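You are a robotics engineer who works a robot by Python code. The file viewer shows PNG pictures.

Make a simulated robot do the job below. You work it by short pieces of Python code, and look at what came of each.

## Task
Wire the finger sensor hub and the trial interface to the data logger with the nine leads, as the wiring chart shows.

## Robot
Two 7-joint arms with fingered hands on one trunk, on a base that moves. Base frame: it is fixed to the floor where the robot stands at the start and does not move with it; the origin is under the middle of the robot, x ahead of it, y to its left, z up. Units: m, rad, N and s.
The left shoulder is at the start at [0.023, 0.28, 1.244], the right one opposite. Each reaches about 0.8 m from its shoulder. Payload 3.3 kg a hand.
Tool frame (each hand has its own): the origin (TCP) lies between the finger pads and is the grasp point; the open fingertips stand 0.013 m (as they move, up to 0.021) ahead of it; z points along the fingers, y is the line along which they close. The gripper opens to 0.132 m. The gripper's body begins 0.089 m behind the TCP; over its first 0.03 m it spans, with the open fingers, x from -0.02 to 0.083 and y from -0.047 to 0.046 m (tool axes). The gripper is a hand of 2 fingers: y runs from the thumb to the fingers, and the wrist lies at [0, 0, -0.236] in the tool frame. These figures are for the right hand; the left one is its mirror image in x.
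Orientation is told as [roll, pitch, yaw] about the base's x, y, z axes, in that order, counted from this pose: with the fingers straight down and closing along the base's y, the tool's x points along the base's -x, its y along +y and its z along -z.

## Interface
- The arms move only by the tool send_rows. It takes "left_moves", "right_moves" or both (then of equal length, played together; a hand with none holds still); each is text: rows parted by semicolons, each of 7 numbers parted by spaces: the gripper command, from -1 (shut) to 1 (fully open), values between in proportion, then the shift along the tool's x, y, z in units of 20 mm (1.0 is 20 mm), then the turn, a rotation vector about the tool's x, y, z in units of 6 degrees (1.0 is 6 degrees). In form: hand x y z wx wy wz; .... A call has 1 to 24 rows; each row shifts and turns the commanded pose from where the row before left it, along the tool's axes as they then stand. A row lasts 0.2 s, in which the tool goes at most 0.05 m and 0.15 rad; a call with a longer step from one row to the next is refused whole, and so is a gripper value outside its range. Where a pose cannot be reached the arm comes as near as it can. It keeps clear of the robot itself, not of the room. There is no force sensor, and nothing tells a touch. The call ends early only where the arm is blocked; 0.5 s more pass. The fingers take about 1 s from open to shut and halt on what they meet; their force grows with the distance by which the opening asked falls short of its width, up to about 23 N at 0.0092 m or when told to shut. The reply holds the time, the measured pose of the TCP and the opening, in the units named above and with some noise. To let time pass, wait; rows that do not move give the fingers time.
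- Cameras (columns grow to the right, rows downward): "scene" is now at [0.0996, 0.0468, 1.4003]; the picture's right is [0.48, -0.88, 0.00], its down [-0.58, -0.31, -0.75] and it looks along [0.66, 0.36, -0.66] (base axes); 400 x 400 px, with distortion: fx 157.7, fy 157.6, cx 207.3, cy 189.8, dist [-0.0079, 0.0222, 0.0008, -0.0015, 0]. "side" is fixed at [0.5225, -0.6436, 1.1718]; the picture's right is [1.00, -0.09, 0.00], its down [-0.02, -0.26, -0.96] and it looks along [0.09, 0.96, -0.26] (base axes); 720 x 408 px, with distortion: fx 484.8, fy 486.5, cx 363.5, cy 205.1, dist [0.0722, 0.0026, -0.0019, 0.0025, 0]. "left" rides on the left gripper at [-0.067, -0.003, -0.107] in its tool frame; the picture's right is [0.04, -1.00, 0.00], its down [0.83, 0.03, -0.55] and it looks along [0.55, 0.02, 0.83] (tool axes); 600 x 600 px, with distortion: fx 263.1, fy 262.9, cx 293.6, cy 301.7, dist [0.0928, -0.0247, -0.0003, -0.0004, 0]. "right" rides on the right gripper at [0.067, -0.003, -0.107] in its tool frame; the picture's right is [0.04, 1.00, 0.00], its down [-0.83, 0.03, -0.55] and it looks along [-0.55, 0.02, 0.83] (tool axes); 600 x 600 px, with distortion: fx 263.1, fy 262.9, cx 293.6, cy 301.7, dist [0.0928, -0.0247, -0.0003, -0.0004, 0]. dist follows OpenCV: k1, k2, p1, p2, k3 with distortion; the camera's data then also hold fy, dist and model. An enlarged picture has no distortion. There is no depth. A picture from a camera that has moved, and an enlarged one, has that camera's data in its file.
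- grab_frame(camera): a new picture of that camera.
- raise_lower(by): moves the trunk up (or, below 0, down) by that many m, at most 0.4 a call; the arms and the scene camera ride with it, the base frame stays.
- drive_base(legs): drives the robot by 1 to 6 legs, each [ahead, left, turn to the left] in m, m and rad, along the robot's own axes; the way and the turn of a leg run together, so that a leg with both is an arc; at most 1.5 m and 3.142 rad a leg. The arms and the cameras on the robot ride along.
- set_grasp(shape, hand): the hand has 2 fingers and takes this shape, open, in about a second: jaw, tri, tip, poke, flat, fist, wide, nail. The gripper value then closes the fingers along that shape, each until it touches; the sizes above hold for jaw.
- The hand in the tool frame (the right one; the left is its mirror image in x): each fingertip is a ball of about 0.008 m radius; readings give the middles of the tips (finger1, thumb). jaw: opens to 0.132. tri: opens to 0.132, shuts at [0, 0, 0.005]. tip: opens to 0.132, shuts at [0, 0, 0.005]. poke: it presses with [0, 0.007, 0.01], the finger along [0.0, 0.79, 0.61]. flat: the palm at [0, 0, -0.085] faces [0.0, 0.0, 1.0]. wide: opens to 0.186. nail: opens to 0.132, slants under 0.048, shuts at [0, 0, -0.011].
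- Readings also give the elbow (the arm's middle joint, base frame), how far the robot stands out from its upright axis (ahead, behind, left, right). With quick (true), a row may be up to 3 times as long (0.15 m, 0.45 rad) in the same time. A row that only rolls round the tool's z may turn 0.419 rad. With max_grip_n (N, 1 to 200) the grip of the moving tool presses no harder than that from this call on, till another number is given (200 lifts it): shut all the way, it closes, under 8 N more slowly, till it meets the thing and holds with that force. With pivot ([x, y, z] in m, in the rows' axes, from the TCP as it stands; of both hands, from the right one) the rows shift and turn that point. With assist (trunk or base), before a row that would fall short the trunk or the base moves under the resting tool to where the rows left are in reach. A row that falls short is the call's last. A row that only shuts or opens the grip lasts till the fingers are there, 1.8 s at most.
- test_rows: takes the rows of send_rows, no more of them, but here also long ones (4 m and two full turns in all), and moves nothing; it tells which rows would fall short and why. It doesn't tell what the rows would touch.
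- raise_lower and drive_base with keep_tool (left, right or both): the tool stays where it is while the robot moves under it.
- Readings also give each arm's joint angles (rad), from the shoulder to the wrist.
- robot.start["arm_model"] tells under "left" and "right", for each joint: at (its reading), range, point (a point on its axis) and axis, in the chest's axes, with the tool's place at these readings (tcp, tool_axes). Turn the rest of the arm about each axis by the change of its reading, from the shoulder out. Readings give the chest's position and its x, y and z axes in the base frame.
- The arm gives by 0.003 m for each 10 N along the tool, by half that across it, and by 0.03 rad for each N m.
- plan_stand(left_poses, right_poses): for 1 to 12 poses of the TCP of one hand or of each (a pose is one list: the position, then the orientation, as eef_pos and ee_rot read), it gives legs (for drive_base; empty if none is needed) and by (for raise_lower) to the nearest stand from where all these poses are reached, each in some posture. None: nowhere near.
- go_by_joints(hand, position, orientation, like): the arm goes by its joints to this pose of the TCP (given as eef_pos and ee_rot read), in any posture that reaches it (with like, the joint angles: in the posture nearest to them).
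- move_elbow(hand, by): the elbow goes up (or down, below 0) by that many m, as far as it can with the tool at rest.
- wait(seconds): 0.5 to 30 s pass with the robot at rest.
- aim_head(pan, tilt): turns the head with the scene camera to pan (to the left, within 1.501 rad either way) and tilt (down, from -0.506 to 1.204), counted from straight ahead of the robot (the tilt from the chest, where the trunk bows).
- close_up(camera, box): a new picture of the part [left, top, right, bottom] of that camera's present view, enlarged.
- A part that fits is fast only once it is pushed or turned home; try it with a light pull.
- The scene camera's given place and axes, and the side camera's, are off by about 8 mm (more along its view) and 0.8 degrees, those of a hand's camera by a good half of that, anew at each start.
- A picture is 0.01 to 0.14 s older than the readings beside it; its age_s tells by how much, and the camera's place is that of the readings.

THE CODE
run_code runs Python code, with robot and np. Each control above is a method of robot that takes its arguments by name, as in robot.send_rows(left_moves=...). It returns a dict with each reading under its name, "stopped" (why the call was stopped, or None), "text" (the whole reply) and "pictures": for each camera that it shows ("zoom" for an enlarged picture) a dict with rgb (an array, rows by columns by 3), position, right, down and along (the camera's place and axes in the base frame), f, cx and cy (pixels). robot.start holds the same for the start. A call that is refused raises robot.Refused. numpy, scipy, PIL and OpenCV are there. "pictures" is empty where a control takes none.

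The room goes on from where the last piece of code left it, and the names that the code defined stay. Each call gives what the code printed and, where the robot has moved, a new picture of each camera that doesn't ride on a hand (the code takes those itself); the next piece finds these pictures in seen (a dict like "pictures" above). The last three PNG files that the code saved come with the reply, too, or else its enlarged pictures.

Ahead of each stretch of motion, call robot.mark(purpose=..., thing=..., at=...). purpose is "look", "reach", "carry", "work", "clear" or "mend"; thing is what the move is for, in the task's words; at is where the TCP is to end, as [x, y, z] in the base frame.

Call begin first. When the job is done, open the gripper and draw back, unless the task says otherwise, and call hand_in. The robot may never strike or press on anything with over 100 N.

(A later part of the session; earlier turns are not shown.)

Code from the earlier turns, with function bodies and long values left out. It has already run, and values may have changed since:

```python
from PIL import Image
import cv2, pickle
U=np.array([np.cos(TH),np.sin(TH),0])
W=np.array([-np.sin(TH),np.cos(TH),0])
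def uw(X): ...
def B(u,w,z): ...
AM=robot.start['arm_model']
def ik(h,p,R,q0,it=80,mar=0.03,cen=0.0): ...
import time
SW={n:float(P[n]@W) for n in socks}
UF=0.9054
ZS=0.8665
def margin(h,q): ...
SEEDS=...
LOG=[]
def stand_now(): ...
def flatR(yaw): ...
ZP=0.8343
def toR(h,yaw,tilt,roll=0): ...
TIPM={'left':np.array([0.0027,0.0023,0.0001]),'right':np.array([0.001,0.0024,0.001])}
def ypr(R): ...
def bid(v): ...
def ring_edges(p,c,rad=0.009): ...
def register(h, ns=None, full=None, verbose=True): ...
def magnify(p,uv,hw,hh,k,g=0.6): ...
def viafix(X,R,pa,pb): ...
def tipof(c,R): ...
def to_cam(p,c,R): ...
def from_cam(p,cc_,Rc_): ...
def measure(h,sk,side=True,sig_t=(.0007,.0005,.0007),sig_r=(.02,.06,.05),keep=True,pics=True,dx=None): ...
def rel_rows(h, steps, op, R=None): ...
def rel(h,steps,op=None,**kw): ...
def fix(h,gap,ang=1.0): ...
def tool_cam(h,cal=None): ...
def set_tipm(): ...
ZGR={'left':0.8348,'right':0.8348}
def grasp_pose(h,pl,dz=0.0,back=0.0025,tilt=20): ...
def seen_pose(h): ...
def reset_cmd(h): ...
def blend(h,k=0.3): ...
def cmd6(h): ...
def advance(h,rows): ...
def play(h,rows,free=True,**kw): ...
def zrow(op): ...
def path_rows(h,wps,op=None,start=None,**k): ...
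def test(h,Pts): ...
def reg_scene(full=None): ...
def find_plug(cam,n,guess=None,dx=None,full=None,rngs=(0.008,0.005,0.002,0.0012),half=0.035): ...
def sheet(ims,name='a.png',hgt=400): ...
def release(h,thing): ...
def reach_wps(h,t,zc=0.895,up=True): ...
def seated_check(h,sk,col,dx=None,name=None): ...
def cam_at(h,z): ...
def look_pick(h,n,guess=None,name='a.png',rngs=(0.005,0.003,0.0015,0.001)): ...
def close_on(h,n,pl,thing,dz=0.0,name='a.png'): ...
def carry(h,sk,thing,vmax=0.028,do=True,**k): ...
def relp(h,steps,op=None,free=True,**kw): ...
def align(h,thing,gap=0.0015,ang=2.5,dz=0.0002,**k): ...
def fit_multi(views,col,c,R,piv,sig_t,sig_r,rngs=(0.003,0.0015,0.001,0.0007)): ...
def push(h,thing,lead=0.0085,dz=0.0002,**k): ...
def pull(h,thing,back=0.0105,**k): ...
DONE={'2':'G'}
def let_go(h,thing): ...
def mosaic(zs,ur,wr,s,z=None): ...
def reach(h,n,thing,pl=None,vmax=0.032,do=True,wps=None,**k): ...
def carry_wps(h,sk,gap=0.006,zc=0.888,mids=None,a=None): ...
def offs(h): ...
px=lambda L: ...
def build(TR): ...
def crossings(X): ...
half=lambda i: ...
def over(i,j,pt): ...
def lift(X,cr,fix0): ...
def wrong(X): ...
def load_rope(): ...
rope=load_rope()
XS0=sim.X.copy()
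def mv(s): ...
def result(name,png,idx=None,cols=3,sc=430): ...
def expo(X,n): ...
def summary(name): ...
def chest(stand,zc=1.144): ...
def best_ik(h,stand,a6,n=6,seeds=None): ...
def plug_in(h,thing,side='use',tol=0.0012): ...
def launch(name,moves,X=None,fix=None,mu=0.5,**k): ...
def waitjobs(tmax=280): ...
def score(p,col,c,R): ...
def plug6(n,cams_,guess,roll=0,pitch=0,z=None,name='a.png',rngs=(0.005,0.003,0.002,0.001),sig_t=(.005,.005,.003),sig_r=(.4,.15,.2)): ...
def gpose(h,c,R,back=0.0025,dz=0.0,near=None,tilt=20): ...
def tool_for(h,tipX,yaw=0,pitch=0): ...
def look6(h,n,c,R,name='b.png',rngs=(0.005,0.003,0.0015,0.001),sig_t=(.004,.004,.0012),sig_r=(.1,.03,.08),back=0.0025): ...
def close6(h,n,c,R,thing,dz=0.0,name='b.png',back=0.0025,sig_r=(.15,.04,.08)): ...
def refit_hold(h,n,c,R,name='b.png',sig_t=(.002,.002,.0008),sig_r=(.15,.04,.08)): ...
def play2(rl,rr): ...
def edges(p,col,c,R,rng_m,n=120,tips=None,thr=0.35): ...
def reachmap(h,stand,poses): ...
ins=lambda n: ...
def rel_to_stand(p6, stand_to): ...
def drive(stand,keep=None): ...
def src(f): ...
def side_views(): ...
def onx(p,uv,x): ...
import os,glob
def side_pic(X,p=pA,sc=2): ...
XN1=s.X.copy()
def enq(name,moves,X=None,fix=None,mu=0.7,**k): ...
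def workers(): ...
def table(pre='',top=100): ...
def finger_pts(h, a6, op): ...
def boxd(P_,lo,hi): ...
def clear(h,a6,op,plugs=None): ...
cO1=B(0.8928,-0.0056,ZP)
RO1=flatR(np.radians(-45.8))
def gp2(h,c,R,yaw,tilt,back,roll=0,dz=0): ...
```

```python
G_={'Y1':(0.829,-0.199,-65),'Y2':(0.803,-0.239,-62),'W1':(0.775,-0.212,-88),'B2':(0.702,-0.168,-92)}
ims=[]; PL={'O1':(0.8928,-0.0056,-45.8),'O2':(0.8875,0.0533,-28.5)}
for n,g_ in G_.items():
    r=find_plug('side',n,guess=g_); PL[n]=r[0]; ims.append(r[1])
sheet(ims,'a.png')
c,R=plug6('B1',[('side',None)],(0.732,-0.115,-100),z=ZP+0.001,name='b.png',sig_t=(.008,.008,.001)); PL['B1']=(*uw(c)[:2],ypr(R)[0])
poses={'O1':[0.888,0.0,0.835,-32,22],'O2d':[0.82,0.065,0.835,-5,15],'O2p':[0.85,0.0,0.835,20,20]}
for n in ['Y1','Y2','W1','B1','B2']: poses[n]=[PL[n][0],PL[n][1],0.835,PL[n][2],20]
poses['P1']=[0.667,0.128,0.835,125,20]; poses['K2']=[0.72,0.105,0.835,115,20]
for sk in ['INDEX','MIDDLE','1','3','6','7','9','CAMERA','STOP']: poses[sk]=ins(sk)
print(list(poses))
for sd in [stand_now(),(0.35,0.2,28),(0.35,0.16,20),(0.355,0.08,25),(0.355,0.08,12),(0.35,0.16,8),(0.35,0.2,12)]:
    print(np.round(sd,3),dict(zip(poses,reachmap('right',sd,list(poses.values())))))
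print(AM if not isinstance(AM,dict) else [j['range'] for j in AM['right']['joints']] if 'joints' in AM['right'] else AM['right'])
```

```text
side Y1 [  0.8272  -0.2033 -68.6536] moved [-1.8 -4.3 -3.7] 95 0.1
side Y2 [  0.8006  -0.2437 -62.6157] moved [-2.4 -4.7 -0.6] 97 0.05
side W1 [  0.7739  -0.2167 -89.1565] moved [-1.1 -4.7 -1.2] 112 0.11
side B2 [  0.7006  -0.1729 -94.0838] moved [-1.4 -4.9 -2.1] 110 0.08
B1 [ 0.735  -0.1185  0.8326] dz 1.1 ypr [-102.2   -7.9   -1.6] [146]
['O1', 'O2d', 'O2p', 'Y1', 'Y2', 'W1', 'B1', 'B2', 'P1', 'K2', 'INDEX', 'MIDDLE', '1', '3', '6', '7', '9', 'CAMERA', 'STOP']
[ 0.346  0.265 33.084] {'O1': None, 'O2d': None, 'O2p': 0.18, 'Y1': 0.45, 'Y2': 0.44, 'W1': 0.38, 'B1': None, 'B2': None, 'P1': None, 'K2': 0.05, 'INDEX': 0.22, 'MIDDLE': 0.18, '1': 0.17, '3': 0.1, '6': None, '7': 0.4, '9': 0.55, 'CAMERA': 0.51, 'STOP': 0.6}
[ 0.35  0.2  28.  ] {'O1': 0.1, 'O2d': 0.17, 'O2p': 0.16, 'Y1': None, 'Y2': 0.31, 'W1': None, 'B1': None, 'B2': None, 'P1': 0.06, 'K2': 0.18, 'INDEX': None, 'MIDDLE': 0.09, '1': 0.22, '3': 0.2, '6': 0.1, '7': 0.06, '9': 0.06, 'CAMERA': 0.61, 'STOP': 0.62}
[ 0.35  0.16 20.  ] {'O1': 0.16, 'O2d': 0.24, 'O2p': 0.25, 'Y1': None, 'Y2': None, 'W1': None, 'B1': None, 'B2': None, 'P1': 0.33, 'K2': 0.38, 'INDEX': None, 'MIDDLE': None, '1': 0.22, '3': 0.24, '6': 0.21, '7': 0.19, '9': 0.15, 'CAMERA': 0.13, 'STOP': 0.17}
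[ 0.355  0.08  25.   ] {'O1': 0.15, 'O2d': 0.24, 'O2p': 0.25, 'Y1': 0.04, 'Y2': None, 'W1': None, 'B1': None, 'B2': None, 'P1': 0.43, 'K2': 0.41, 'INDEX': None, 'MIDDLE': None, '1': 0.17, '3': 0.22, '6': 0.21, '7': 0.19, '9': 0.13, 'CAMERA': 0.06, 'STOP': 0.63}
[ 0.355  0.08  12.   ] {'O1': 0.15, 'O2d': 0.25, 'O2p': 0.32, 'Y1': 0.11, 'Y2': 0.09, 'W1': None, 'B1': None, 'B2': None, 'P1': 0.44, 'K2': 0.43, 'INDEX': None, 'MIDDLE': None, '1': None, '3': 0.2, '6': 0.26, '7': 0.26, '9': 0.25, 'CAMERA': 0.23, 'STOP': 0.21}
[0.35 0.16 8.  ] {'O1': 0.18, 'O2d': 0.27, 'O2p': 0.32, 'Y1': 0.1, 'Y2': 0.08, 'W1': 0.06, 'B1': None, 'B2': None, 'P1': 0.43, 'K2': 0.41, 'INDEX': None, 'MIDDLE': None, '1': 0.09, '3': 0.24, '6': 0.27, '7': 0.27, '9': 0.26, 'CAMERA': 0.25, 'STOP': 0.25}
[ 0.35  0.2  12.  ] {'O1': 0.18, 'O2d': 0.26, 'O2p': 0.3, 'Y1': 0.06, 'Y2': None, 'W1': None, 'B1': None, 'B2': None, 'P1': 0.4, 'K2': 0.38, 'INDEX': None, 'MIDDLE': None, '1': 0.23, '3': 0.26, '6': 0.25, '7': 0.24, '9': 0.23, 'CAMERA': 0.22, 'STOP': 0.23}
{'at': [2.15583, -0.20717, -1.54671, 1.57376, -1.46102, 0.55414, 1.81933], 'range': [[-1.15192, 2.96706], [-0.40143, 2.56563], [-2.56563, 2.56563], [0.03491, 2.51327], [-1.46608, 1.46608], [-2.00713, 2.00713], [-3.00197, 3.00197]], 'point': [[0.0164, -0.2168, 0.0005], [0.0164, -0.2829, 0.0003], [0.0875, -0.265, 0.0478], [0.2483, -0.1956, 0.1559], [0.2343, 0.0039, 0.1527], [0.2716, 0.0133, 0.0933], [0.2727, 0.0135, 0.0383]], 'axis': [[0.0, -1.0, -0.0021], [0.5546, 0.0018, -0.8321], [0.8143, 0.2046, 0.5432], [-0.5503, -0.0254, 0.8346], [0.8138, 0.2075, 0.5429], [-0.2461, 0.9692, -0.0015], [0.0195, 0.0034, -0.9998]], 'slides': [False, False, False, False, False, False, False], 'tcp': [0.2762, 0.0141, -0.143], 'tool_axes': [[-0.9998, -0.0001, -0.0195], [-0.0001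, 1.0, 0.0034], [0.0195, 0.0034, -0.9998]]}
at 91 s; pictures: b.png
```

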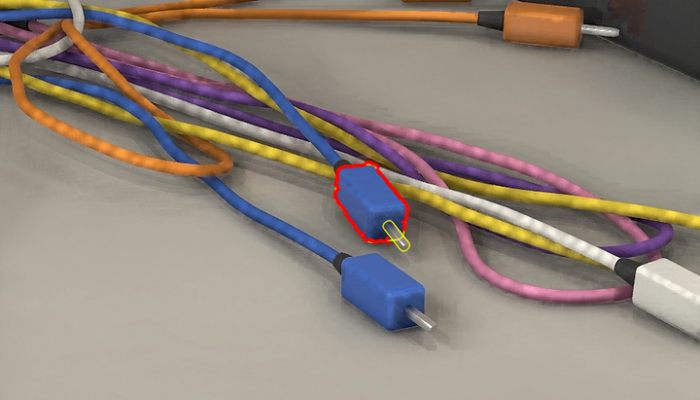

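```python
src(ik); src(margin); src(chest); print(SEEDS)
RNG=np.array(AM['right']['range']); rs_=np.random.default_rng(0)
def all_ik(h,stand,a6,n=24):
    c,Rc=chest(stand); a6=np.r_[a6,np.zeros(6-len(a6))]; out=[]; rn=np.array(AM[h]['range'])
    for i in range(n):
        q0=rn[:,0]+(rn[:,1]-rn[:,0])*rs_.uniform(0.1,0.9,7); q,e=ik(h,Rc.T@(B(*a6[:3])-c),Rc.T@toR(h,*a6[3:]),q0,it=80,cen=0.25,mar=0.04)
        if e<1e-3 and not any(np.abs(q-o[1]).max()<0.3 for o in out): out.append((round(float(margin(h,q)),2),q.round(2)))
    return sorted(out,key=lambda x:-x[0])
for sd in [stand_now(),(0.35,0.2,12),(0.35,0.16,0)]:
    for n in ['O1','Y2','W1','B1','B2','7','CAMERA']:
        print(np.round(sd,2),n,[(m,q.tolist()) for m,q in all_ik('right',sd,poses[n])[:3]])
```

```text
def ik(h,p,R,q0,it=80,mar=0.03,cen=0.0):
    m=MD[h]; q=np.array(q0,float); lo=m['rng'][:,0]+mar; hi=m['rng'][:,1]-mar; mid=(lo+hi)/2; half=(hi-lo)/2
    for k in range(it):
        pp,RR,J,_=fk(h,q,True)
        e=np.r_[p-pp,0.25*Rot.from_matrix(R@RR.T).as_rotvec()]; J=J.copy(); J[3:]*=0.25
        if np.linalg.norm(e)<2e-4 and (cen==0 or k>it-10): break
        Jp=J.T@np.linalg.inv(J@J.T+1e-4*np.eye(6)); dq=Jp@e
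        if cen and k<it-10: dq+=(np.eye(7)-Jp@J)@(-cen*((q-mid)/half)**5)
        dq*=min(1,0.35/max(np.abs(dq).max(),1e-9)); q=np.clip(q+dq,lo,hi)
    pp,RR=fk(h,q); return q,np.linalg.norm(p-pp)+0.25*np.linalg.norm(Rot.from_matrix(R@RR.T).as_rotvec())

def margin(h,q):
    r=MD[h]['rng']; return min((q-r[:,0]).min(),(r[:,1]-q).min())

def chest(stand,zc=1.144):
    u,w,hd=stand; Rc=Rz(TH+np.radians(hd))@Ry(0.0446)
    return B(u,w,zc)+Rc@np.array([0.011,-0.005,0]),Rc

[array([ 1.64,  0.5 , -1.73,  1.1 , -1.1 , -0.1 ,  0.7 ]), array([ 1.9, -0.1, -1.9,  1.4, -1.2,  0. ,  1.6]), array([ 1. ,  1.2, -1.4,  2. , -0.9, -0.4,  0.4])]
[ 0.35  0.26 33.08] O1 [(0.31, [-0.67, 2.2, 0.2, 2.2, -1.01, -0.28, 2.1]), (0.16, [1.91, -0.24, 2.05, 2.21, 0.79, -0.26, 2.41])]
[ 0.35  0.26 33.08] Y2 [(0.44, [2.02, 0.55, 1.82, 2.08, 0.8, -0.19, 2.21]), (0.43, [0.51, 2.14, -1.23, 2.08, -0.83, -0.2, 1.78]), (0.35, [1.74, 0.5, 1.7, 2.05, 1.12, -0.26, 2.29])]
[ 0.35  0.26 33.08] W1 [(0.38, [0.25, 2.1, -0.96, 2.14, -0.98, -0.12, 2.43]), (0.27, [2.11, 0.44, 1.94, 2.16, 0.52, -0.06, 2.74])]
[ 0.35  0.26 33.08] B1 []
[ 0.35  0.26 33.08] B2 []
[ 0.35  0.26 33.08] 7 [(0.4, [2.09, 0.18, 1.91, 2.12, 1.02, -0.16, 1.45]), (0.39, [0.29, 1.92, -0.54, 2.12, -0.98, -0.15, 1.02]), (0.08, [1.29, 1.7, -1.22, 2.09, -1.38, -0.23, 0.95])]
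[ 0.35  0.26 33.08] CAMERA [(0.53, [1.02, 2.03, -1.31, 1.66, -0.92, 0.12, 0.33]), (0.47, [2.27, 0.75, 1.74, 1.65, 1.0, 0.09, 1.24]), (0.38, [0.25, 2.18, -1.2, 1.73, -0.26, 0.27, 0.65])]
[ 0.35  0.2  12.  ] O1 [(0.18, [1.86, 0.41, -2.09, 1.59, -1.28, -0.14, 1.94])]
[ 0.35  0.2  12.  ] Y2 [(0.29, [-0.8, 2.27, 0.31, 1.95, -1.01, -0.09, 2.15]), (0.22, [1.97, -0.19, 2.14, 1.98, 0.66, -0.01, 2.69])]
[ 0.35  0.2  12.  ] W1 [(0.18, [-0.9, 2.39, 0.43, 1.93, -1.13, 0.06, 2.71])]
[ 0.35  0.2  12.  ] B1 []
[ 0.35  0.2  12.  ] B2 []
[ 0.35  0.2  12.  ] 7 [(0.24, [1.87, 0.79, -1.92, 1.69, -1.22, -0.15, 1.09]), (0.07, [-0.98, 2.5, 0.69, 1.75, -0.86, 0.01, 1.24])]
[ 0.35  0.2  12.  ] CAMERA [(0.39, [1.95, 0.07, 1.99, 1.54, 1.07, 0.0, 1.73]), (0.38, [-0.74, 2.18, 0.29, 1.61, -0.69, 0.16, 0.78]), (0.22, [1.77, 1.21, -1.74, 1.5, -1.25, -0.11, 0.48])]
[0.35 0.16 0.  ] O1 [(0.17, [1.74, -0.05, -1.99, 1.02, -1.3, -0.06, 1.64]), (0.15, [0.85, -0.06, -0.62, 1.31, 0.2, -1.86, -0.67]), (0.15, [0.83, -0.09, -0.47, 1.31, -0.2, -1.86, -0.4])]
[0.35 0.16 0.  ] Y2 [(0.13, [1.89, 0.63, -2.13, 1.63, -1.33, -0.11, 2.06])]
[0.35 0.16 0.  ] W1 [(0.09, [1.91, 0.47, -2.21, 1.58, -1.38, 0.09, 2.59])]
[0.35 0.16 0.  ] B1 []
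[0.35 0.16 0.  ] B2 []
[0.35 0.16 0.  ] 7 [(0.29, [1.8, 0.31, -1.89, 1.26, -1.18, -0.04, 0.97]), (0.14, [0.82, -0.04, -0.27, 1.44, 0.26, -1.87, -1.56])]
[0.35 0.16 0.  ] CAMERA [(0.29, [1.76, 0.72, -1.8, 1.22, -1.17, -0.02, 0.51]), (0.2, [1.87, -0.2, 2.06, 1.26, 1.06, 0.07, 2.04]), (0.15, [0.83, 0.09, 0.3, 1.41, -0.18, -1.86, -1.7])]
at 91 s; pictures: none, as the robot has not moved
```

```python
for f in glob.glob('q/*.job'): os.remove(f)
def fm(x): return ' . ' if x is None else '%2d '%round(x*100)
def rtable(h,stands,P_):
    print(h.ljust(20),' '.join(k[:3].ljust(3) for k in P_))
    for sd in stands: print(str(tuple(float(round(x,3)) for x in sd)).ljust(20),' '.join(fm(x) for x in reachmap(h,sd,list(P_.values()))))
PR={k:poses[k] for k in ['O1','Y1','Y2','W1','B1','B2']}; PR['b1']=poses['B1'][:4]+[5]; PR['b2']=poses['B2'][:4]+[5]
PR.update({k:poses[k] for k in ['P1','K2','1','3','6','7','9','CAMERA','STOP']})
rtable('right',[(u,w,hd) for u in (0.27,0.31,0.35) for w in (0.05,0.15,0.25) for hd in (-15,-5,5,15)],PR)
PLf={k:poses[k] for k in ['O1','O2d','O2p','Y1','Y2','W1','B1','B2','INDEX','MIDDLE','1','3','6','7','9','CAMERA']}
rtable('left',[(0.355,w,hd) for w in (-0.15,-0.08,0.0,0.08) for hd in (-40,-30,-20,-10,0)],PLf)
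```

```text
right                O1  Y1  Y2  W1  B1  B2  b1  b2  P1  K2  1   3   6   7   9   CAM STO
(0.27, 0.05, -15.0)   .   .  17   .   .   .   .  12   .   .   .   .   .   .   .   .   . 
(0.27, 0.05, -5.0)    .  26   8  19   6   4   6  14   .   .   .   .   .   .   .  36   . 
(0.27, 0.05, 5.0)     .   5  12   4   .   4   7   9  17  18   .   .  19  31  26  27  29 
(0.27, 0.05, 15.0)   33   9  10   5   .   .   .   .  41  40   .   .  22  24  26  26  26 
(0.27, 0.15, -15.0)   .   .  35  25  10   .  21  13   .   .   .   .   .   .   .   .   . 
(0.27, 0.15, -5.0)    .  41  11  11   4   7  10  15  23  17   .   .   .  20  38  19   . 
(0.27, 0.15, 5.0)    34   9  13   5   4   7  12  13  40  38   .   6  35  26  27  29  43 
(0.27, 0.15, 15.0)   15   8   8   4   .   .   4   7  40  38  15  24  25  26  26  26  26 
(0.27, 0.25, -15.0)   .   .   .   .  29   .  26  13  17   .   .   .   .   .   .   .   . 
(0.27, 0.25, -5.0)   28  43  25  21   .   7  11  14  37  36   .   .  33  39   .   .   . 
(0.27, 0.25, 5.0)    17  10  14   5   4   5  11  10  37  35  15  38  27  27  29  45   . 
(0.27, 0.25, 15.0)   18   8   7   .   .   .   5   .  34  33  21  25  26  26  26  26  33 
(0.31, 0.05, -15.0)   .   9  17  11   .   4   .  14   .   .   .   .   .   .   .   .   . 
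(0.31, 0.05, -5.0)    .  10  13   4   .   6   9  12   .   .   .   .   .  10  30  29  44 
(0.31, 0.05, 5.0)    13  10  13   7   .   .   .   .  26  32   .   .  25  24  27  28  28 
(0.31, 0.05, 15.0)   10  10  10   7   .   .   .   .  43  42   .  16  24  25  25  24  23 
(0.31, 0.15, -15.0)   .  29  15  21   5   7  10  16   .   .   .   .   .   .   .   .   . 
(0.31, 0.15, -5.0)   15   9  15   6   4   9  13  16  35  35   .   .  25  34  29  41  40 
(0.31, 0.15, 5.0)    14  11  12   7   .   .   .  13  42  40   .  19  27  28  28  28  28 
(0.31, 0.15, 15.0)   17   7   5   4   .   .   .   6  41  40  20  23  25  25  24  23  23 
(0.31, 0.25, -15.0)   .  42  46  37   .   9  12  16  35  26   .   .   .   .   .   .   . 
(0.31, 0.25, -5.0)   34  10  16   7   5   8  13  14  39  37   .  19  29  30  43  42   . 
(0.31, 0.25, 5.0)    20  11  12   5   5   4  11   7  38  37  23  26  28  28  28  28  34 
(0.31, 0.25, 15.0)   18   5   .   .   .   .   .   .  35  34  24  25  24  24  23  23  40 
(0.35, 0.05, -15.0)   .  12  13   4   .   6   9  16   .   .   .   .   .   .  13  30  46 
(0.35, 0.05, -5.0)    .  10  15   8   .   .   .   .   5   9   .   .   7  17  28  30  30 
(0.35, 0.05, 5.0)     9  12  14   9   .   .   .   .  31  39   .   .  25  27  28  28  27 
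(0.35, 0.05, 15.0)   14  10   9   .   .   .   .   .  44  43   .  13  25  25  24  21  19 
(0.35, 0.15, -15.0)   .   9  16   6   4  10  14  18  16  15   .   .   7  16  32  45   . 
(0.35, 0.15, -5.0)   16  13  15   9   .   .   6  17  42  42   .   .  27  29  30  30  31 
(0.35, 0.15, 5.0)    17  11  11   8   .   .   .   4  43  42   .  23  28  28  28  27  27 
(0.35, 0.15, 15.0)   17   6   .   4   .   .   .   .  42  40  19  25  25  23  21  19  19 
(0.35, 0.25, -15.0)  22  17  16   7   6  11  15  17  40  39   .   .  27  34  45  29   . 
(0.35, 0.25, -5.0)   20  13  15   9   7   9  14  13  40  39   4  26  30  30  30  30  17 
(0.35, 0.25, 5.0)    20  10   9   4   .   4  10   4  39  37  24  27  28  27  27  27  39 
(0.35, 0.25, 15.0)   16   .   .   .   .   .   .   .  26  34  25  25  22  21  19  19  21 
left                 O1  O2d O2p Y1  Y2  W1  B1  B2  IND MID 1   3   6   7   9   CAM
(0.355, -0.15, -40.0) 21   .   .  32  32  30   .   .  50  39  40  26   .   6  15  19 
(0.355, -0.15, -30.0) 26   .  12  37  37  39  21  16  67  62  49   .  14  17  21  21 
(0.355, -0.15, -20.0) 32  17  18  40  39  42  39  37  69  68  13  16  22  23  24  20 
(0.355, -0.15, -10.0) 37  25  22  41  40  43  42  44  44  25  24  25  27  27  24   6 
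(0.355, -0.15, 0.0)  39  30  24  26  16  28  43  45  32  44  29  29  28  26   8   . 
(0.355, -0.08, -40.0) 19   .  10  35  35  38  16  18  37  34  27   .   9  14  18  19 
(0.355, -0.08, -30.0) 27  14  16  39  37  41  37  39  61  59   .   8  19  21  22  17 
(0.355, -0.08, -20.0) 33  22  20  40  38  42  42  43  68  18  16  20  24  24  22   9 
(0.355, -0.08, -10.0) 37  28  22  29  14  29  44  44  25  24  25  26  26  25  11   . 
(0.355, -0.08, 0.0)  38  31  21   .   .   .  41  27  32  29  30  29  25  12   .   . 
(0.355, 0.0, -40.0)  23  10  15  37  35  40  39  40  34  37   .   .  16  18  19  14 
(0.355, 0.0, -30.0)  30  21  18  38  35  41  42  42  59  60   8  16  22  22  18   9 
(0.355, 0.0, -20.0)  34  26  19  24   .  24  43  42  17  14  20  23  24  22  12   . 
(0.355, 0.0, -10.0)  36  29  17   .   .   .  37  20  24  24  26  27  22  12   .   . 
(0.355, 0.0, 0.0)    31  29   .   .   .   .  10   .  29  29  29  27   .   .   .   . 
(0.355, 0.08, -40.0) 27  20  16  36  32  39  41  41  39  35   .  13  19  19  13   . 
(0.355, 0.08, -30.0) 31  24  16  14   .  15  43  37  55  45  15  20  21  18  13   . 
(0.355, 0.08, -20.0) 33  27  13   .   .   .  33  11  13  14  23  24  19  13   .   . 
(0.355, 0.08, -10.0) 30  27   .   .   .   .   .   .  24  24  27  25   .   .   .   . 
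(0.355, 0.08, 0.0)    .  13   .   .   .   .   .   .  29  29  27  14   .   .   .   .
at 91 s; pictures: none, as the robot has not moved
```

```python
KP='K2>8 K1>STOP P2>3 P1>FORCE'; PK='P1>3 P2>FORCE K1>8 K2>STOP'; PK2='P1>3 K2>8 P2>FORCE K1>STOP'
FO={'f01':'O1>1 W1>7 B2>CAMERA B1>9 Y1>6 Y2>MIDDLE O2>INDEX '+PK2,
'f02':'O1>1 W1>7 Y1>6 B1>9 B2>CAMERA '+PK2+' Y2>MIDDLE O2>INDEX',
'f03':'O1>1 '+PK2+' O2>INDEX W1>7 Y1>6 B2>CAMERA B1>9 Y2>MIDDLE',
'f04':'O1>1 O2>INDEX W1>7 Y1>6 B2>CAMERA B1>9 Y2>MIDDLE '+PK2,
'f05':'O1>1 O2>INDEX W1>7 Y1>6 B2>9 B1>CAMERA Y2>MIDDLE '+PK2,
'f06':'O1>1 W1>7 Y1>6 B2>9 B1>CAMERA Y2>MIDDLE '+PK2+' O2>INDEX',
'f07':'O1>1 W1>7 Y1>6 Y2>MIDDLE '+PK2+' O2>INDEX B2>9 B1>CAMERA',
'f08':'O1>1 W1>7 Y1>6 '+PK2+' B2>CAMERA B1>9 O2>INDEX Y2>MIDDLE',
'f09':'O1>INDEX Y1>MIDDLE B1>CAMERA Y2>6 W1>7 B2>9 O2>1 '+PK2,
'f10':'O1>1 W1>7 Y1>6 B2>9 B1>CAMERA O2>INDEX Y2>MIDDLE '+KP}
for k_,v_ in FO.items(): enq(k_,v_,mu=0.8)
workers(); time.sleep(280)
```

```text
at 91 s; pictures: none, as the robot has not moved
```

```python
workers(); time.sleep(285); table('f')
```

```text
f07 spare 120 t0 0.2 OYWK | O1>1:0.4 W1>7[f]:0.1 Y1>6:0.1 Y2>MID:0.6 P1>3[Of]:0.9 K2>8[f]:0.5 P2>FOR:0.5 K1>STO:1.4 O2>IND[Of]:12.4 B2>9[Of]:2.9 B1>CAM[Of]:3.5
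f05 spare 120 t0 0.2 OYWB | O1>1:0.4 O2>IND:0.7 W1>7[f]:0.2 Y1>6:0.1 B2>9[f]:0.5 B1>CAM[f]:1.3 Y2>MID:2.1 P1>3[fz]:1.0 K2>8[Of]:1.1 P2>FOR[Ofz]:15.9 K1>STO[Ofz]:5.9
f03 spare 120 t0 0.3 OYB | O1>1:0.4 P1>3[f]:0.4 K2>8[f]:0.3 P2>FOR[f]:0.8 K1>STO:1.2 O2>IND:1.5 W1>7[f]:0.4 Y1>6:0.2 B2>CAM[f]:0.8 B1>9[Of]:2.1 Y2>MID[Of]:4.8
f01 spare 120 t0 0.2 OYB | O1>1:0.4 W1>7[f]:0.1 B2>CAM:0.2 B1>9[f]:0.5 Y1>6[f]:8.1 Y2>MID:1.9 O2>IND:1.0 P1>3[f]:0.4 K2>8[f]:0.3 P2>FOR:0.6 K1>STO:2.1
f08 spare 106 t0 0.8 OYBK | O1>1:0.4 W1>7[f]:0.1 Y1>6:0.1 P1>3[f]:0.4 K2>8[f]:0.6 P2>FOR[f]:1.2 K1>STO[f]:2.2 B2>CAM:0.9 B1>9[Of]:0.3 O2>IND:1.5 Y2>MID[Ofz]:9.8
f06 spare  76 t0 0.2 OK | O1>1:0.4 W1>7[f]:0.1 Y1>6:0.1 B2>9:0.2 B1>CAM[f]:1.5 Y2>MID:1.1 P1>3[f]:0.3 K2>8[f]:0.5 P2>FOR[f]:0.4 K1>STO:2.6 O2>IND[f]:5.9
f04 spare  51 t0 0.6 OYB | O1>1:0.4 O2>IND:0.7 W1>7[f]:0.2 Y1>6:0.1 B2>CAM[f]:0.8 B1>9[f]:1.0 Y2>MID[f]:1.4 P1>3:0.6 K2>8[Of]:0.5 P2>FOR[f]:5.8 K1>STO:7.0
f02 spare   1 t0 1.2 OB | O1>1:0.4 W1>7[f]:0.1 Y1>6:0.1 B1>9[f]:0.5 B2>CAM:0.2 P1>3[f]:0.4 K2>8[f]:0.4 P2>FOR[f]:0.7 K1>STO:1.6 Y2>MID[Of]:3.8 O2>IND[f]:12.5
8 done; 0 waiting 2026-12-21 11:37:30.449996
at 91 s; pictures: none, as the robot has not moved
```

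```python
table('f')
PLN=dict(PL); PLN.update(P1=(0.667,0.128,125),P2=(0.69,0.125,115),K1=(0.705,0.124,110),K2=(0.72,0.105,110))
s=rope.Sim(XS0)
for n in PLN: print(n,'start',s.plug(n)[0][:2].round(3),'now',np.round(PLN[n][:2],3))
print(s.plug('W2'))
Image.fromarray(np.vstack([rope.Sim(XS0).pic(sc=1000),rope.Sim(XN1).pic(sc=1000)])).save('a.png')
print(LOG[-40:] if len(str(LOG[-1]))<300 else type(LOG[-1]))
```

```text
f10 spare 120 t0 0.1 OB | O1>1:0.4 W1>7[f]:0.1 Y1>6:0.1 B2>9:0.2 B1>CAM[f]:1.5 O2>IND:0.7 Y2>MID[f]:1.3 K2>8[f]:0.2 K1>STO[f]:1.0 P2>3[f]:0.2 P1>FOR:0.2
f07 spare 120 t0 0.2 OYWK | O1>1:0.4 W1>7[f]:0.1 Y1>6:0.1 Y2>MID:0.6 P1>3[Of]:0.9 K2>8[f]:0.5 P2>FOR:0.5 K1>STO:1.4 O2>IND[Of]:12.4 B2>9[Of]:2.9 B1>CAM[Of]:3.5
f05 spare 120 t0 0.2 OYWB | O1>1:0.4 O2>IND:0.7 W1>7[f]:0.2 Y1>6:0.1 B2>9[f]:0.5 B1>CAM[f]:1.3 Y2>MID:2.1 P1>3[fz]:1.0 K2>8[Of]:1.1 P2>FOR[Ofz]:15.9 K1>STO[Ofz]:5.9
f03 spare 120 t0 0.3 OYB | O1>1:0.4 P1>3[f]:0.4 K2>8[f]:0.3 P2>FOR[f]:0.8 K1>STO:1.2 O2>IND:1.5 W1>7[f]:0.4 Y1>6:0.2 B2>CAM[f]:0.8 B1>9[Of]:2.1 Y2>MID[Of]:4.8
f01 spare 120 t0 0.2 OYB | O1>1:0.4 W1>7[f]:0.1 B2>CAM:0.2 B1>9[f]:0.5 Y1>6[f]:8.1 Y2>MID:1.9 O2>IND:1.0 P1>3[f]:0.4 K2>8[f]:0.3 P2>FOR:0.6 K1>STO:2.1
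f08 spare 106 t0 0.8 OYBK | O1>1:0.4 W1>7[f]:0.1 Y1>6:0.1 P1>3[f]:0.4 K2>8[f]:0.6 P2>FOR[f]:1.2 K1>STO[f]:2.2 B2>CAM:0.9 B1>9[Of]:0.3 O2>IND:1.5 Y2>MID[Ofz]:9.8
f06 spare  76 t0 0.2 OK | O1>1:0.4 W1>7[f]:0.1 Y1>6:0.1 B2>9:0.2 B1>CAM[f]:1.5 Y2>MID:1.1 P1>3[f]:0.3 K2>8[f]:0.5 P2>FOR[f]:0.4 K1>STO:2.6 O2>IND[f]:5.9
f04 spare  51 t0 0.6 OYB | O1>1:0.4 O2>IND:0.7 W1>7[f]:0.2 Y1>6:0.1 B2>CAM[f]:0.8 B1>9[f]:1.0 Y2>MID[f]:1.4 P1>3:0.6 K2>8[Of]:0.5 P2>FOR[f]:5.8 K1>STO:7.0
f09 spare   1 t0 0.6 P | O1>IND:0.7 Y1>MID:0.5 B1>CAM[Of]:0.8 Y2>6[f]:0.1 W1>7:0.1 B2>9:0.8 O2>1:0.2 P1>3:0.2 K2>8:0.9 P2>FOR:0.5 K1>STO[Of]:6.9
f02 spare   1 t0 1.2 OB | O1>1:0.4 W1>7[f]:0.1 Y1>6:0.1 B1>9[f]:0.5 B2>CAM:0.2 P1>3[f]:0.4 K2>8[f]:0.4 P2>FOR[f]:0.7 K1>STO:1.6 Y2>MID[Of]:3.8 O2>IND[f]:12.5
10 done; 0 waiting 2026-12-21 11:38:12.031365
O1 start [ 0.802 -0.096] now [ 0.893 -0.006]
O2 start [ 0.768 -0.072] now [0.888 0.053]
Y1 start [ 0.855 -0.239] now [ 0.827 -0.203]
Y2 start [ 0.848 -0.291] now [ 0.801 -0.244]
W1 start [ 0.775 -0.313] now [ 0.774 -0.217]
B2 start [ 0.638 -0.379] now [ 0.701 -0.173]
B1 start [ 0.689 -0.349] now [ 0.735 -0.119]
P1 start [0.612 0.029] now [0.667 0.128]
P2 start [ 0.572 -0.001] now [0.69  0.125]
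K1 start [0.716 0.044] now [0.705 0.124]
K2 start [0.669 0.033] now [0.72  0.105]
(array([ 0.7416, -0.3573,  0.006 ]), np.float64(-0.8605030305984177))
<class 'dict'>
at 91 s; pictures: a.png
```

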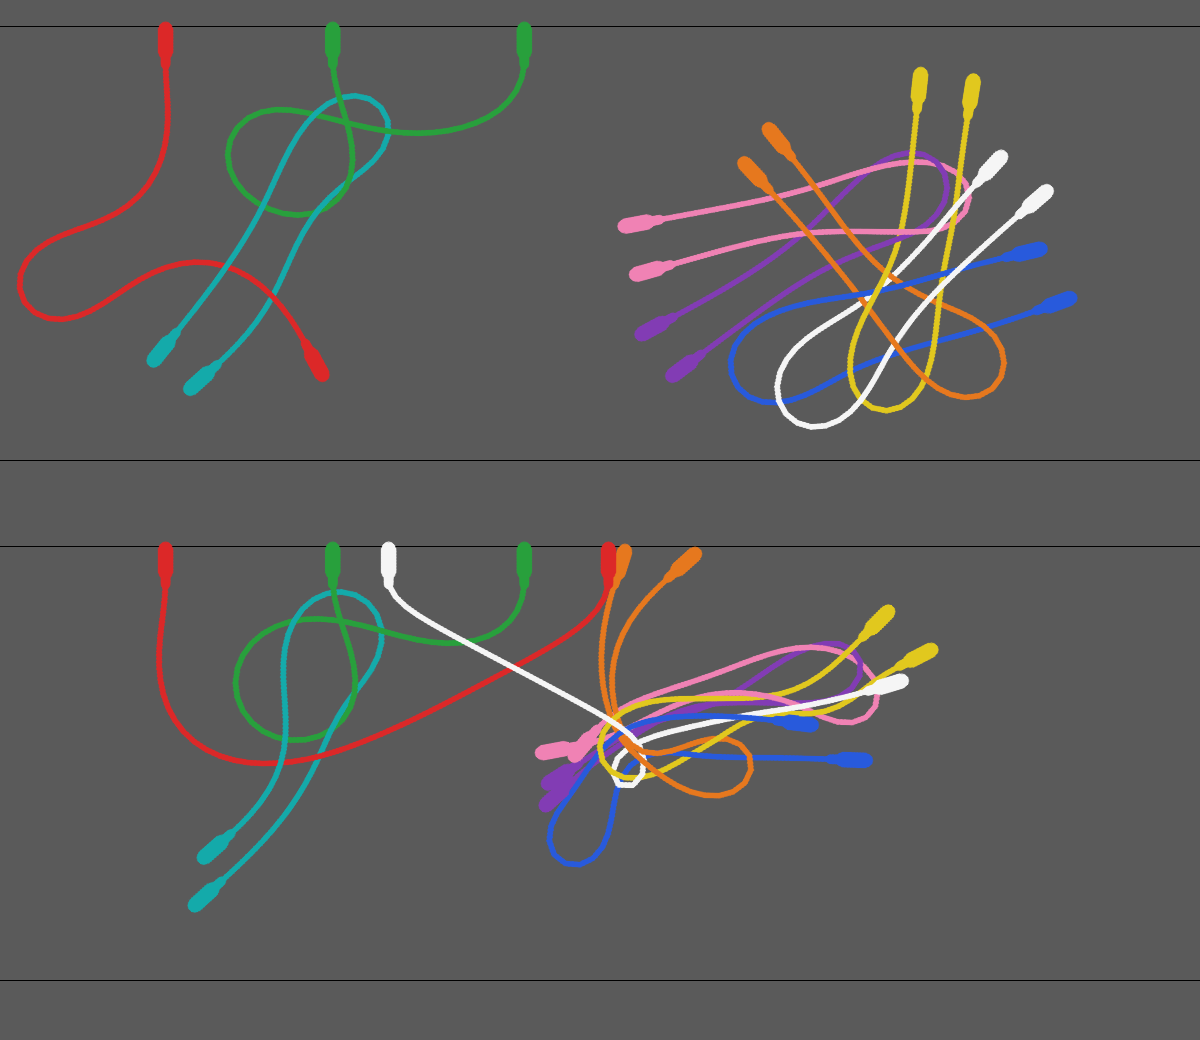

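```python
t6=open('rope6.py').read()
t6=t6.replace("def margin(s,","""def setp(pw=0.025,ei=1.0,cw=0.22,**k):
    global KB1,KB
    WN[:]=np.where(RN>0.005,pw,cw*LS); E=np.where(EI<1e-3,EI*ei,EI); kb=np.sqrt(E/((la+lb)/2))
    D=sp.csr_matrix((np.r_[kb/la,-kb/la-kb/lb,kb/lb],(np.tile(np.arange(len(b0)),3),np.r_[b0,b0+1,b0+2])),shape=(len(b0),NT)); KB1=(D.T@D).tocsr(); KB=sp.kron(KB1,sp.eye(3)).tocsc()
def pinch(s,lead,i,path,ds=0.002):
    k=LEADS.index(lead)*N+i; P=np.vstack([s.X[k]]+[np.array(p) for p in path]); S=np.r_[0,np.cumsum(np.linalg.norm(np.diff(P,axis=0),axis=1))]; pk=np.zeros(6)
    for q in np.arange(ds,S[-1]+ds,ds):
        s.pin={k:np.array([np.interp(q,S,P[:,j]) for j in range(3)])}; s.step(); pk=np.maximum(pk,s.tens())
    s.pin={}
    for j in range(25): s.step()
    return pk
def margin(s,""")
t6=t6.replace("            for n,P in s.fix.items(): i=endidx","            for i,P in getattr(s,'pin',{}).items(): g[i]+=2e4*(X[i]-P); H[i]+=2e4\n            for n,P in s.fix.items(): i=endidx")
t6=t6.replace("s=Sim(job['X'],job['mu'],job.get('mut',0.4));","setp(**{k:v for k,v in job.items() if k in('pw','ei','cw')}); s=Sim(job['X'],job['mu'],job.get('mut',0.4));")
t6=t6.replace("ex=expo(s.X,mv[0]); pk=s.move(*mv,ds=0.002);","ex=expo(s.X,mv[0]) if len(mv[0])==2 else ''; pk=s.move(*mv,ds=0.002) if len(mv[0])==2 else pinch(s,*mv);")
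t6=t6.replace("margin=margin(s))","margin=margin(s) if job.get('mg',1) else (0,0,np.zeros(6)),job=job)")
open('rope6.py','w').write(t6)
k_=0
for mu in (0.5,1.0,1.6):
  for mut,pw in ((0.5,0.025),(0.2,0.025),(0.5,0.005),(0.2,0.005)):
    for ei in (1,3):
        enq('g%02d'%k_,[('W2','LITTLE',[(0.76,-0.2),(0.79,0.1),(0.8,0.24)])],X=XS0[:6*rope.N],fix={},mu=mu,mut=mut,pw=pw,ei=ei,mg=0); k_+=1
workers(); time.sleep(200)
def calib(pre):
    R_=[]
    for f in sorted(glob.glob('q/%s*.out'%pre)):
        o=pickle.load(open(f,'rb')); j=o['job']; X=o['out'][0]['X']; e=np.array([X[rope.endidx(n)[1]][:2]-PLN[n][:2] for n in ['O1','O2','Y1','Y2','W1','B1','B2','P1','K1']])
        R_.append((np.sqrt((e**2).sum(1).mean()),f,{k:j[k] for k in j if k in('mu','mut','pw','ei','cw')},(e[:,1]*100).round(0),o['out'][0]['peak'].max().round(2)))
    for r_ in sorted(R_,key=lambda r:r[0]): print(round(r_[0],3),*r_[1:])
calib('g'); print(open('q/err0').read())
```

```text
0.101 q/g22.out {'mu': 1.6, 'mut': 0.2, 'pw': 0.005, 'ei': 1} [ -8. -11.  -3.  -5.  -7. -15.  -4.  -7.  -7.] 0.74
0.106 q/g23.out {'mu': 1.6, 'mut': 0.2, 'pw': 0.005, 'ei': 3} [-10. -14.  -5.  -4.  -5. -11.  -3.  -5.  -7.] 1.65
0.11 q/g19.out {'mu': 1.6, 'mut': 0.2, 'pw': 0.025, 'ei': 3} [ -7. -11.  -4.  -5.  -8. -18. -14.  -7.  -8.] 1.53
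0.116 q/g18.out {'mu': 1.6, 'mut': 0.2, 'pw': 0.025, 'ei': 1} [ -7. -11.  -3.  -5.  -8. -19. -12. -10.  -8.] 0.81
0.117 q/g15.out {'mu': 1.0, 'mut': 0.2, 'pw': 0.005, 'ei': 3} [ -9. -14.  -5.  -5.  -8. -16. -13. -10.  -9.] 1.79
0.122 q/g14.out {'mu': 1.0, 'mut': 0.2, 'pw': 0.005, 'ei': 1} [ -8. -12.  -3.  -5.  -9. -19. -15.  -9.  -8.] 0.55
0.125 q/g10.out {'mu': 1.0, 'mut': 0.2, 'pw': 0.025, 'ei': 1} [ -8. -11.  -3.  -5.  -8. -20. -16. -11.  -8.] 0.81
0.125 q/g11.out {'mu': 1.0, 'mut': 0.2, 'pw': 0.025, 'ei': 3} [ -7. -12.  -4.  -5.  -9. -19. -17. -11.  -8.] 1.86
0.126 q/g20.out {'mu': 1.6, 'mut': 0.5, 'pw': 0.005, 'ei': 1} [ -8. -11.  -3.  -5.  -8. -20. -16. -11.  -8.] 0.65
0.126 q/g06.out {'mu': 0.5, 'mut': 0.2, 'pw': 0.005, 'ei': 1} [ -7. -12.  -3.  -5.  -9. -19. -19. -10.  -8.] 1.05
0.127 q/g13.out {'mu': 1.0, 'mut': 0.5, 'pw': 0.005, 'ei': 3} [ -8. -12.  -4.  -5.  -9. -18. -19. -11.  -9.] 1.7
0.127 q/g07.out {'mu': 0.5, 'mut': 0.2, 'pw': 0.005, 'ei': 3} [ -8. -13.  -5.  -5.  -8. -19. -18. -12.  -8.] 1.52
0.129 q/g12.out {'mu': 1.0, 'mut': 0.5, 'pw': 0.005, 'ei': 1} [ -8. -12.  -3.  -5.  -8. -19. -19. -10.  -8.] 0.88
0.129 q/g21.out {'mu': 1.6, 'mut': 0.5, 'pw': 0.005, 'ei': 3} [ -8. -12.  -4.  -5.  -9. -20. -19. -11.  -8.] 1.38
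0.13 q/g17.out {'mu': 1.6, 'mut': 0.5, 'pw': 0.025, 'ei': 3} [ -8. -11.  -3.  -5.  -9. -20. -19. -10.  -8.] 1.41
0.13 q/g03.out {'mu': 0.5, 'mut': 0.2, 'pw': 0.025, 'ei': 3} [ -8. -12.  -4.  -5.  -8. -21. -19. -11.  -7.] 1.54
0.131 q/g02.out {'mu': 0.5, 'mut': 0.2, 'pw': 0.025, 'ei': 1} [ -8. -12.  -3.  -5.  -8. -20. -19. -10.  -8.] 1.14
0.131 q/g16.out {'mu': 1.6, 'mut': 0.5, 'pw': 0.025, 'ei': 1} [ -8. -12.  -3.  -5.  -9. -21. -18. -10.  -8.] 0.66
0.132 q/g09.out {'mu': 1.0, 'mut': 0.5, 'pw': 0.025, 'ei': 3} [ -8. -11.  -4.  -5.  -9. -21. -19. -11.  -8.] 1.78
0.134 q/g04.out {'mu': 0.5, 'mut': 0.5, 'pw': 0.005, 'ei': 1} [ -8. -12.  -3.  -5.  -9. -21. -20. -10.  -8.] 1.06
0.135 q/g01.out {'mu': 0.5, 'mut': 0.5, 'pw': 0.025, 'ei': 3} [ -8. -12.  -4.  -5.  -9. -21. -20. -10.  -8.] 1.68
0.135 q/g08.out {'mu': 1.0, 'mut': 0.5, 'pw': 0.025, 'ei': 1} [ -8. -12.  -3.  -5.  -9. -21. -19. -10.  -8.] 0.53
0.135 q/g05.out {'mu': 0.5, 'mut': 0.5, 'pw': 0.005, 'ei': 3} [ -8. -12.  -4.  -5.  -9. -20. -20. -11.  -8.] 1.42
0.137 q/g00.out {'mu': 0.5, 'mut': 0.5, 'pw': 0.025, 'ei': 1} [ -9. -12.  -4.  -5.  -8. -22. -20. -10.  -8.] 0.85
at 91 s; pictures: none, as the robot has not moved
```

```python
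def pic6(X,txt='',sc=620):
    Xf=np.vstack([X,XN1[6*rope.N:]]) if len(X)<rope.NT else X
    return rope.Sim(Xf).pic(txt,sc=sc)
Image.fromarray(np.vstack([np.hstack([pic6(pickle.load(open('q/%s.out'%n,'rb'))['out'][0]['X'],n,700) for n in r_]) for r_ in (('g22','g08'),('g00','g23'))])).save('a.png')
for r_ in LOG[-16:]:
    print(r_.get('clock'),np.round(uw(np.array(r_['right_eef_pos'])),3) if 'right_eef_pos' in r_ else list(r_)[:8],list(r_.get('pictures',{})) if 'pictures' in r_ else '')
```

```text
62.1 [ 0.682 -0.311  1.02 ] 
63.6 [ 0.682 -0.311  1.02 ] 
69.4 [ 0.681 -0.312  1.019] 
70.2 [ 0.681 -0.312  1.019] 
72.3 [ 0.681 -0.311  1.02 ] 
73.4 [ 0.682 -0.313  1.02 ] 
74.7 [ 0.682 -0.312  1.02 ] 
78.1 [ 0.733 -0.349  0.836] 
79.6 [ 0.734 -0.35   0.835] 
81.4 [ 0.725 -0.258  0.908] 
83.8 [0.799 0.246 0.909] 
85.4 [0.877 0.286 0.867] 
86.2 [0.881 0.29  0.866] 
89.1 [0.899 0.291 0.866] 
89.8 [0.898 0.291 0.865] 
91.0 [0.894 0.291 0.866]
at 91 s; pictures: a.png
```

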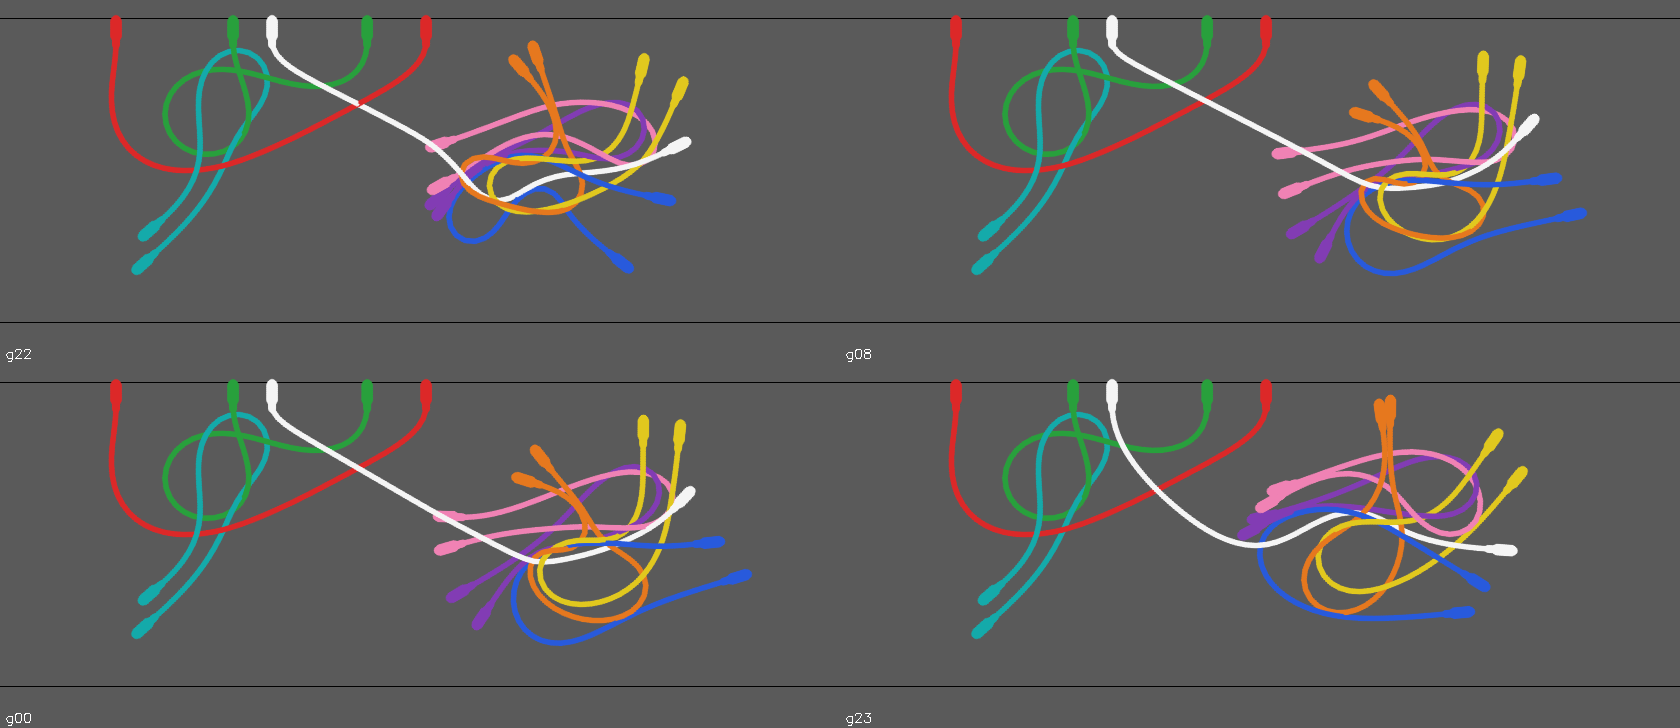

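```python
t6=open('rope6.py').read()
t6=t6.replace("def setp(pw=0.025,ei=1.0,cw=0.22,**k):\n    global KB1,KB","def setp(pw=0.025,ei=1.0,cw=0.22,beta=0.0,**k):\n    global KB1,KB,KD1")
t6=t6.replace("KB1=(D.T@D).tocsr(); KB=sp.kron(KB1,sp.eye(3)).tocsc()\ndef pinch","KB1=(D.T@D).tocsr(); m_=sp.diags(np.where(EI<1e-3,beta,0.0)); KD1=(D.T@m_@D).tocsr(); KB=sp.kron(KB1+KD1,sp.eye(3)).tocsc()\ndef pinch")
t6=t6.replace("g+=0.15*dX","g+=0.15*dX+KD1@dX").replace("def endidx","KD1=KB1*0\ndef endidx").replace("if k in('pw','ei','cw')","if k in('pw','ei','cw','beta')")
t6=t6.replace("s=pickle.loads(pickle.dumps(s)); L=L0.copy();","s=pickle.loads(pickle.dumps(s)); setp(); L=L0.copy();")
open('rope6.py','w').write(t6); k_=0
for mu,mut in ((0.5,0.5),(1.0,0.5),(1.0,1.0),(0.5,0.25)):
  for beta in (15,50,150,500):
        enq('h%02d'%k_,[('W2','LITTLE',[(0.76,-0.2),(0.79,0.1),(0.8,0.24)])],X=XS0[:6*rope.N],fix={},mu=mu,mut=mut,pw=0.015,ei=1,beta=beta,mg=0); k_+=1
workers(); time.sleep(150)
def calib(pre):
    R_=[]
    for f in sorted(glob.glob('q/%s*.out'%pre)):
        o=pickle.load(open(f,'rb')); j=o['job']; X=o['out'][0]['X']; e=np.array([X[rope.endidx(n)[1]][:2]-PLN[n][:2] for n in ['O1','O2','Y1','Y2','W1','B1','B2','P1','K1']])
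        R_.append((np.sqrt((e**2).sum(1).mean()),f,{k:j[k] for k in j if k in('mu','mut','pw','ei','cw','beta')},(e[:,1]*100).round(0),o['out'][0]['peak'].max().round(2),X))
    R_=sorted(R_,key=lambda r:r[0])
    for r_ in R_: print(round(r_[0],3),*r_[1:5])
    Image.fromarray(np.vstack([np.hstack([pic6(R_[i][5],R_[i][1],700) for i in r_]) for r_ in ((0,1),(2,3))])).save('a.png')
calib('h'); print(open('q/err0').read())
```

```text
0.073 q/h15.out {'mu': 0.5, 'mut': 0.25, 'pw': 0.015, 'ei': 1, 'beta': 500} [ -8. -12.   1.  -3.  -0.  -8.  -7.   0.  -2.] 0.46
0.094 q/h14.out {'mu': 0.5, 'mut': 0.25, 'pw': 0.015, 'ei': 1, 'beta': 150} [ -6. -11.  -3.  -4.  -6. -13. -14.  -6.  -7.] 0.39
0.098 q/h07.out {'mu': 1.0, 'mut': 0.5, 'pw': 0.015, 'ei': 1, 'beta': 500} [ -6. -11.  -2.  -4.  -4. -12. -17.  -8.  -5.] 0.78
0.101 q/h03.out {'mu': 0.5, 'mut': 0.5, 'pw': 0.015, 'ei': 1, 'beta': 500} [ -6. -12.  -3.  -5.  -5. -13. -14.  -9.  -7.] 0.78
0.116 q/h06.out {'mu': 1.0, 'mut': 0.5, 'pw': 0.015, 'ei': 1, 'beta': 150} [ -7. -10.  -3.  -5.  -8. -16. -19. -10.  -8.] 0.59
0.119 q/h11.out {'mu': 1.0, 'mut': 1.0, 'pw': 0.015, 'ei': 1, 'beta': 500} [ -7. -11.  -3.  -5.  -8. -16. -20. -10.  -8.] 1.04
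0.123 q/h02.out {'mu': 0.5, 'mut': 0.5, 'pw': 0.015, 'ei': 1, 'beta': 150} [ -7. -11.  -3.  -5.  -8. -17. -19. -10.  -8.] 0.5
0.123 q/h13.out {'mu': 0.5, 'mut': 0.25, 'pw': 0.015, 'ei': 1, 'beta': 50} [ -7. -11.  -3.  -5.  -8. -18. -19. -10.  -8.] 0.28
0.126 q/h10.out {'mu': 1.0, 'mut': 1.0, 'pw': 0.015, 'ei': 1, 'beta': 150} [ -7. -11.  -3.  -5.  -8. -18. -20. -10.  -8.] 0.85
0.128 q/h05.out {'mu': 1.0, 'mut': 0.5, 'pw': 0.015, 'ei': 1, 'beta': 50} [ -8. -11.  -3.  -5.  -8. -19. -20. -10.  -8.] 0.41
0.131 q/h12.out {'mu': 0.5, 'mut': 0.25, 'pw': 0.015, 'ei': 1, 'beta': 15} [ -8. -12.  -3.  -5.  -9. -20. -20. -10.  -8.] 0.22
0.132 q/h04.out {'mu': 1.0, 'mut': 0.5, 'pw': 0.015, 'ei': 1, 'beta': 15} [ -8. -12.  -3.  -5.  -8. -20. -20. -10.  -8.] 0.39
0.133 q/h01.out {'mu': 0.5, 'mut': 0.5, 'pw': 0.015, 'ei': 1, 'beta': 50} [ -8. -12.  -3.  -5.  -8. -20. -20. -10.  -8.] 0.32
0.134 q/h09.out {'mu': 1.0, 'mut': 1.0, 'pw': 0.015, 'ei': 1, 'beta': 50} [ -8. -12.  -3.  -5.  -8. -20. -20. -10.  -8.] 0.54
0.136 q/h00.out {'mu': 0.5, 'mut': 0.5, 'pw': 0.015, 'ei': 1, 'beta': 15} [ -8. -12.  -4.  -5.  -8. -21. -20. -10.  -8.] 0.43
0.137 q/h08.out {'mu': 1.0, 'mut': 1.0, 'pw': 0.015, 'ei': 1, 'beta': 15} [ -8. -12.  -3.  -5.  -8. -21. -20. -10.  -8.] 0.55
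at 91 s; pictures: a.png
```

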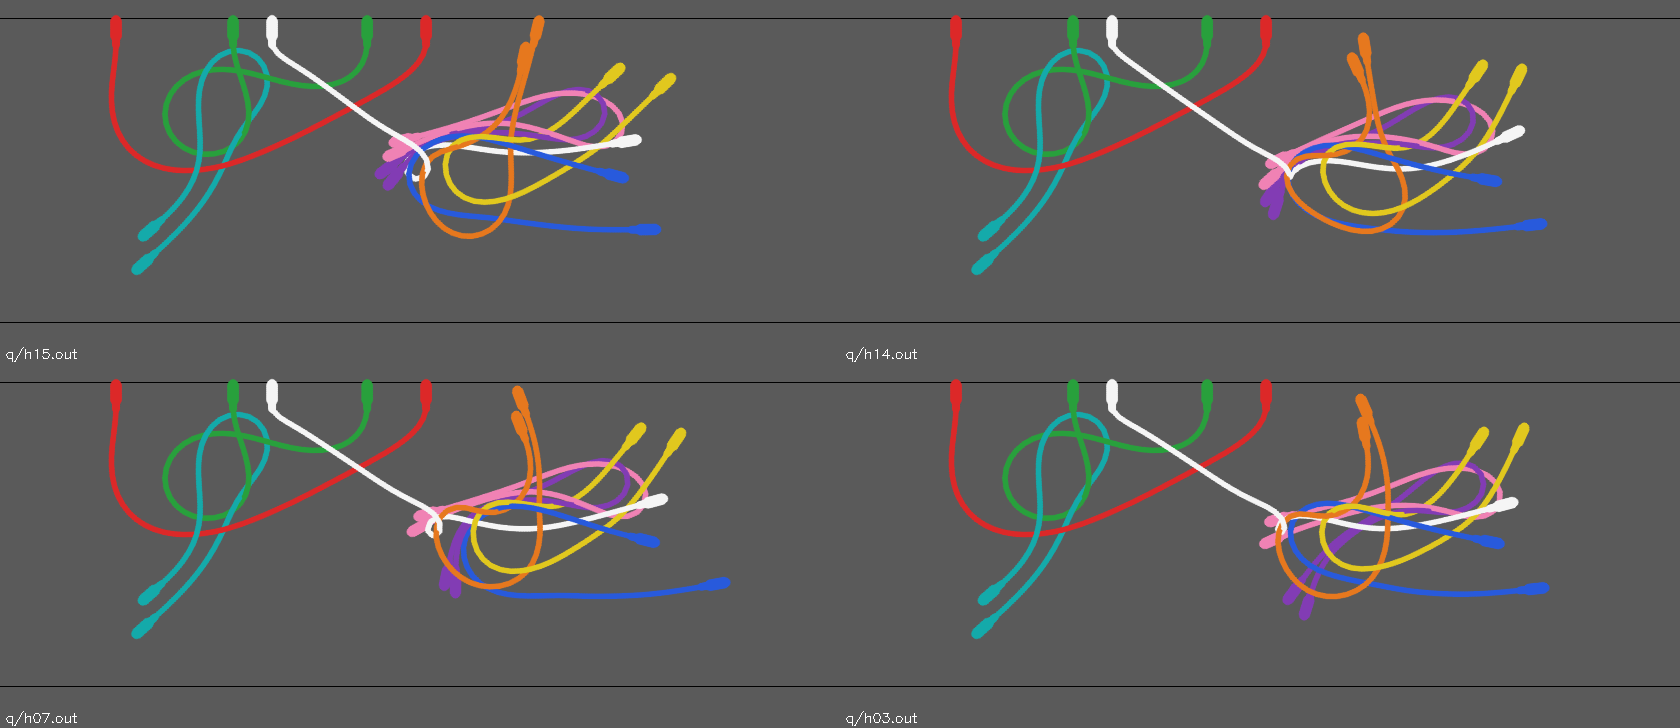

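```python
XO={'1':'O1>INDEX O2>1 W1>7 Y1>6 B1>9 B2>CAMERA Y2>MIDDLE','2':'W1>7 B1>9 O1>INDEX O2>1 Y1>6 B2>CAMERA Y2>MIDDLE','3':'W1>7 B2>9 B1>CAMERA O1>INDEX O2>1 Y1>6 Y2>MIDDLE',
'4':'O1>1 W1>7 Y1>6 B2>9 B1>CAMERA O2>INDEX Y2>MIDDLE','5':'O1>1 W1>7 Y1>6 B1>9 B2>CAMERA O2>INDEX Y2>MIDDLE','6':'O1>1 W1>7 B1>9 O2>INDEX Y1>6 B2>CAMERA Y2>MIDDLE'}
for k_,v_ in XO.items(): enq('x%sa'%k_,v_+' '+KP,mu=0.6,mut=0.3,pw=0.015,beta=300)
workers(); time.sleep(285)
```

```text
at 91 s; pictures: none, as the robot has not moved
```

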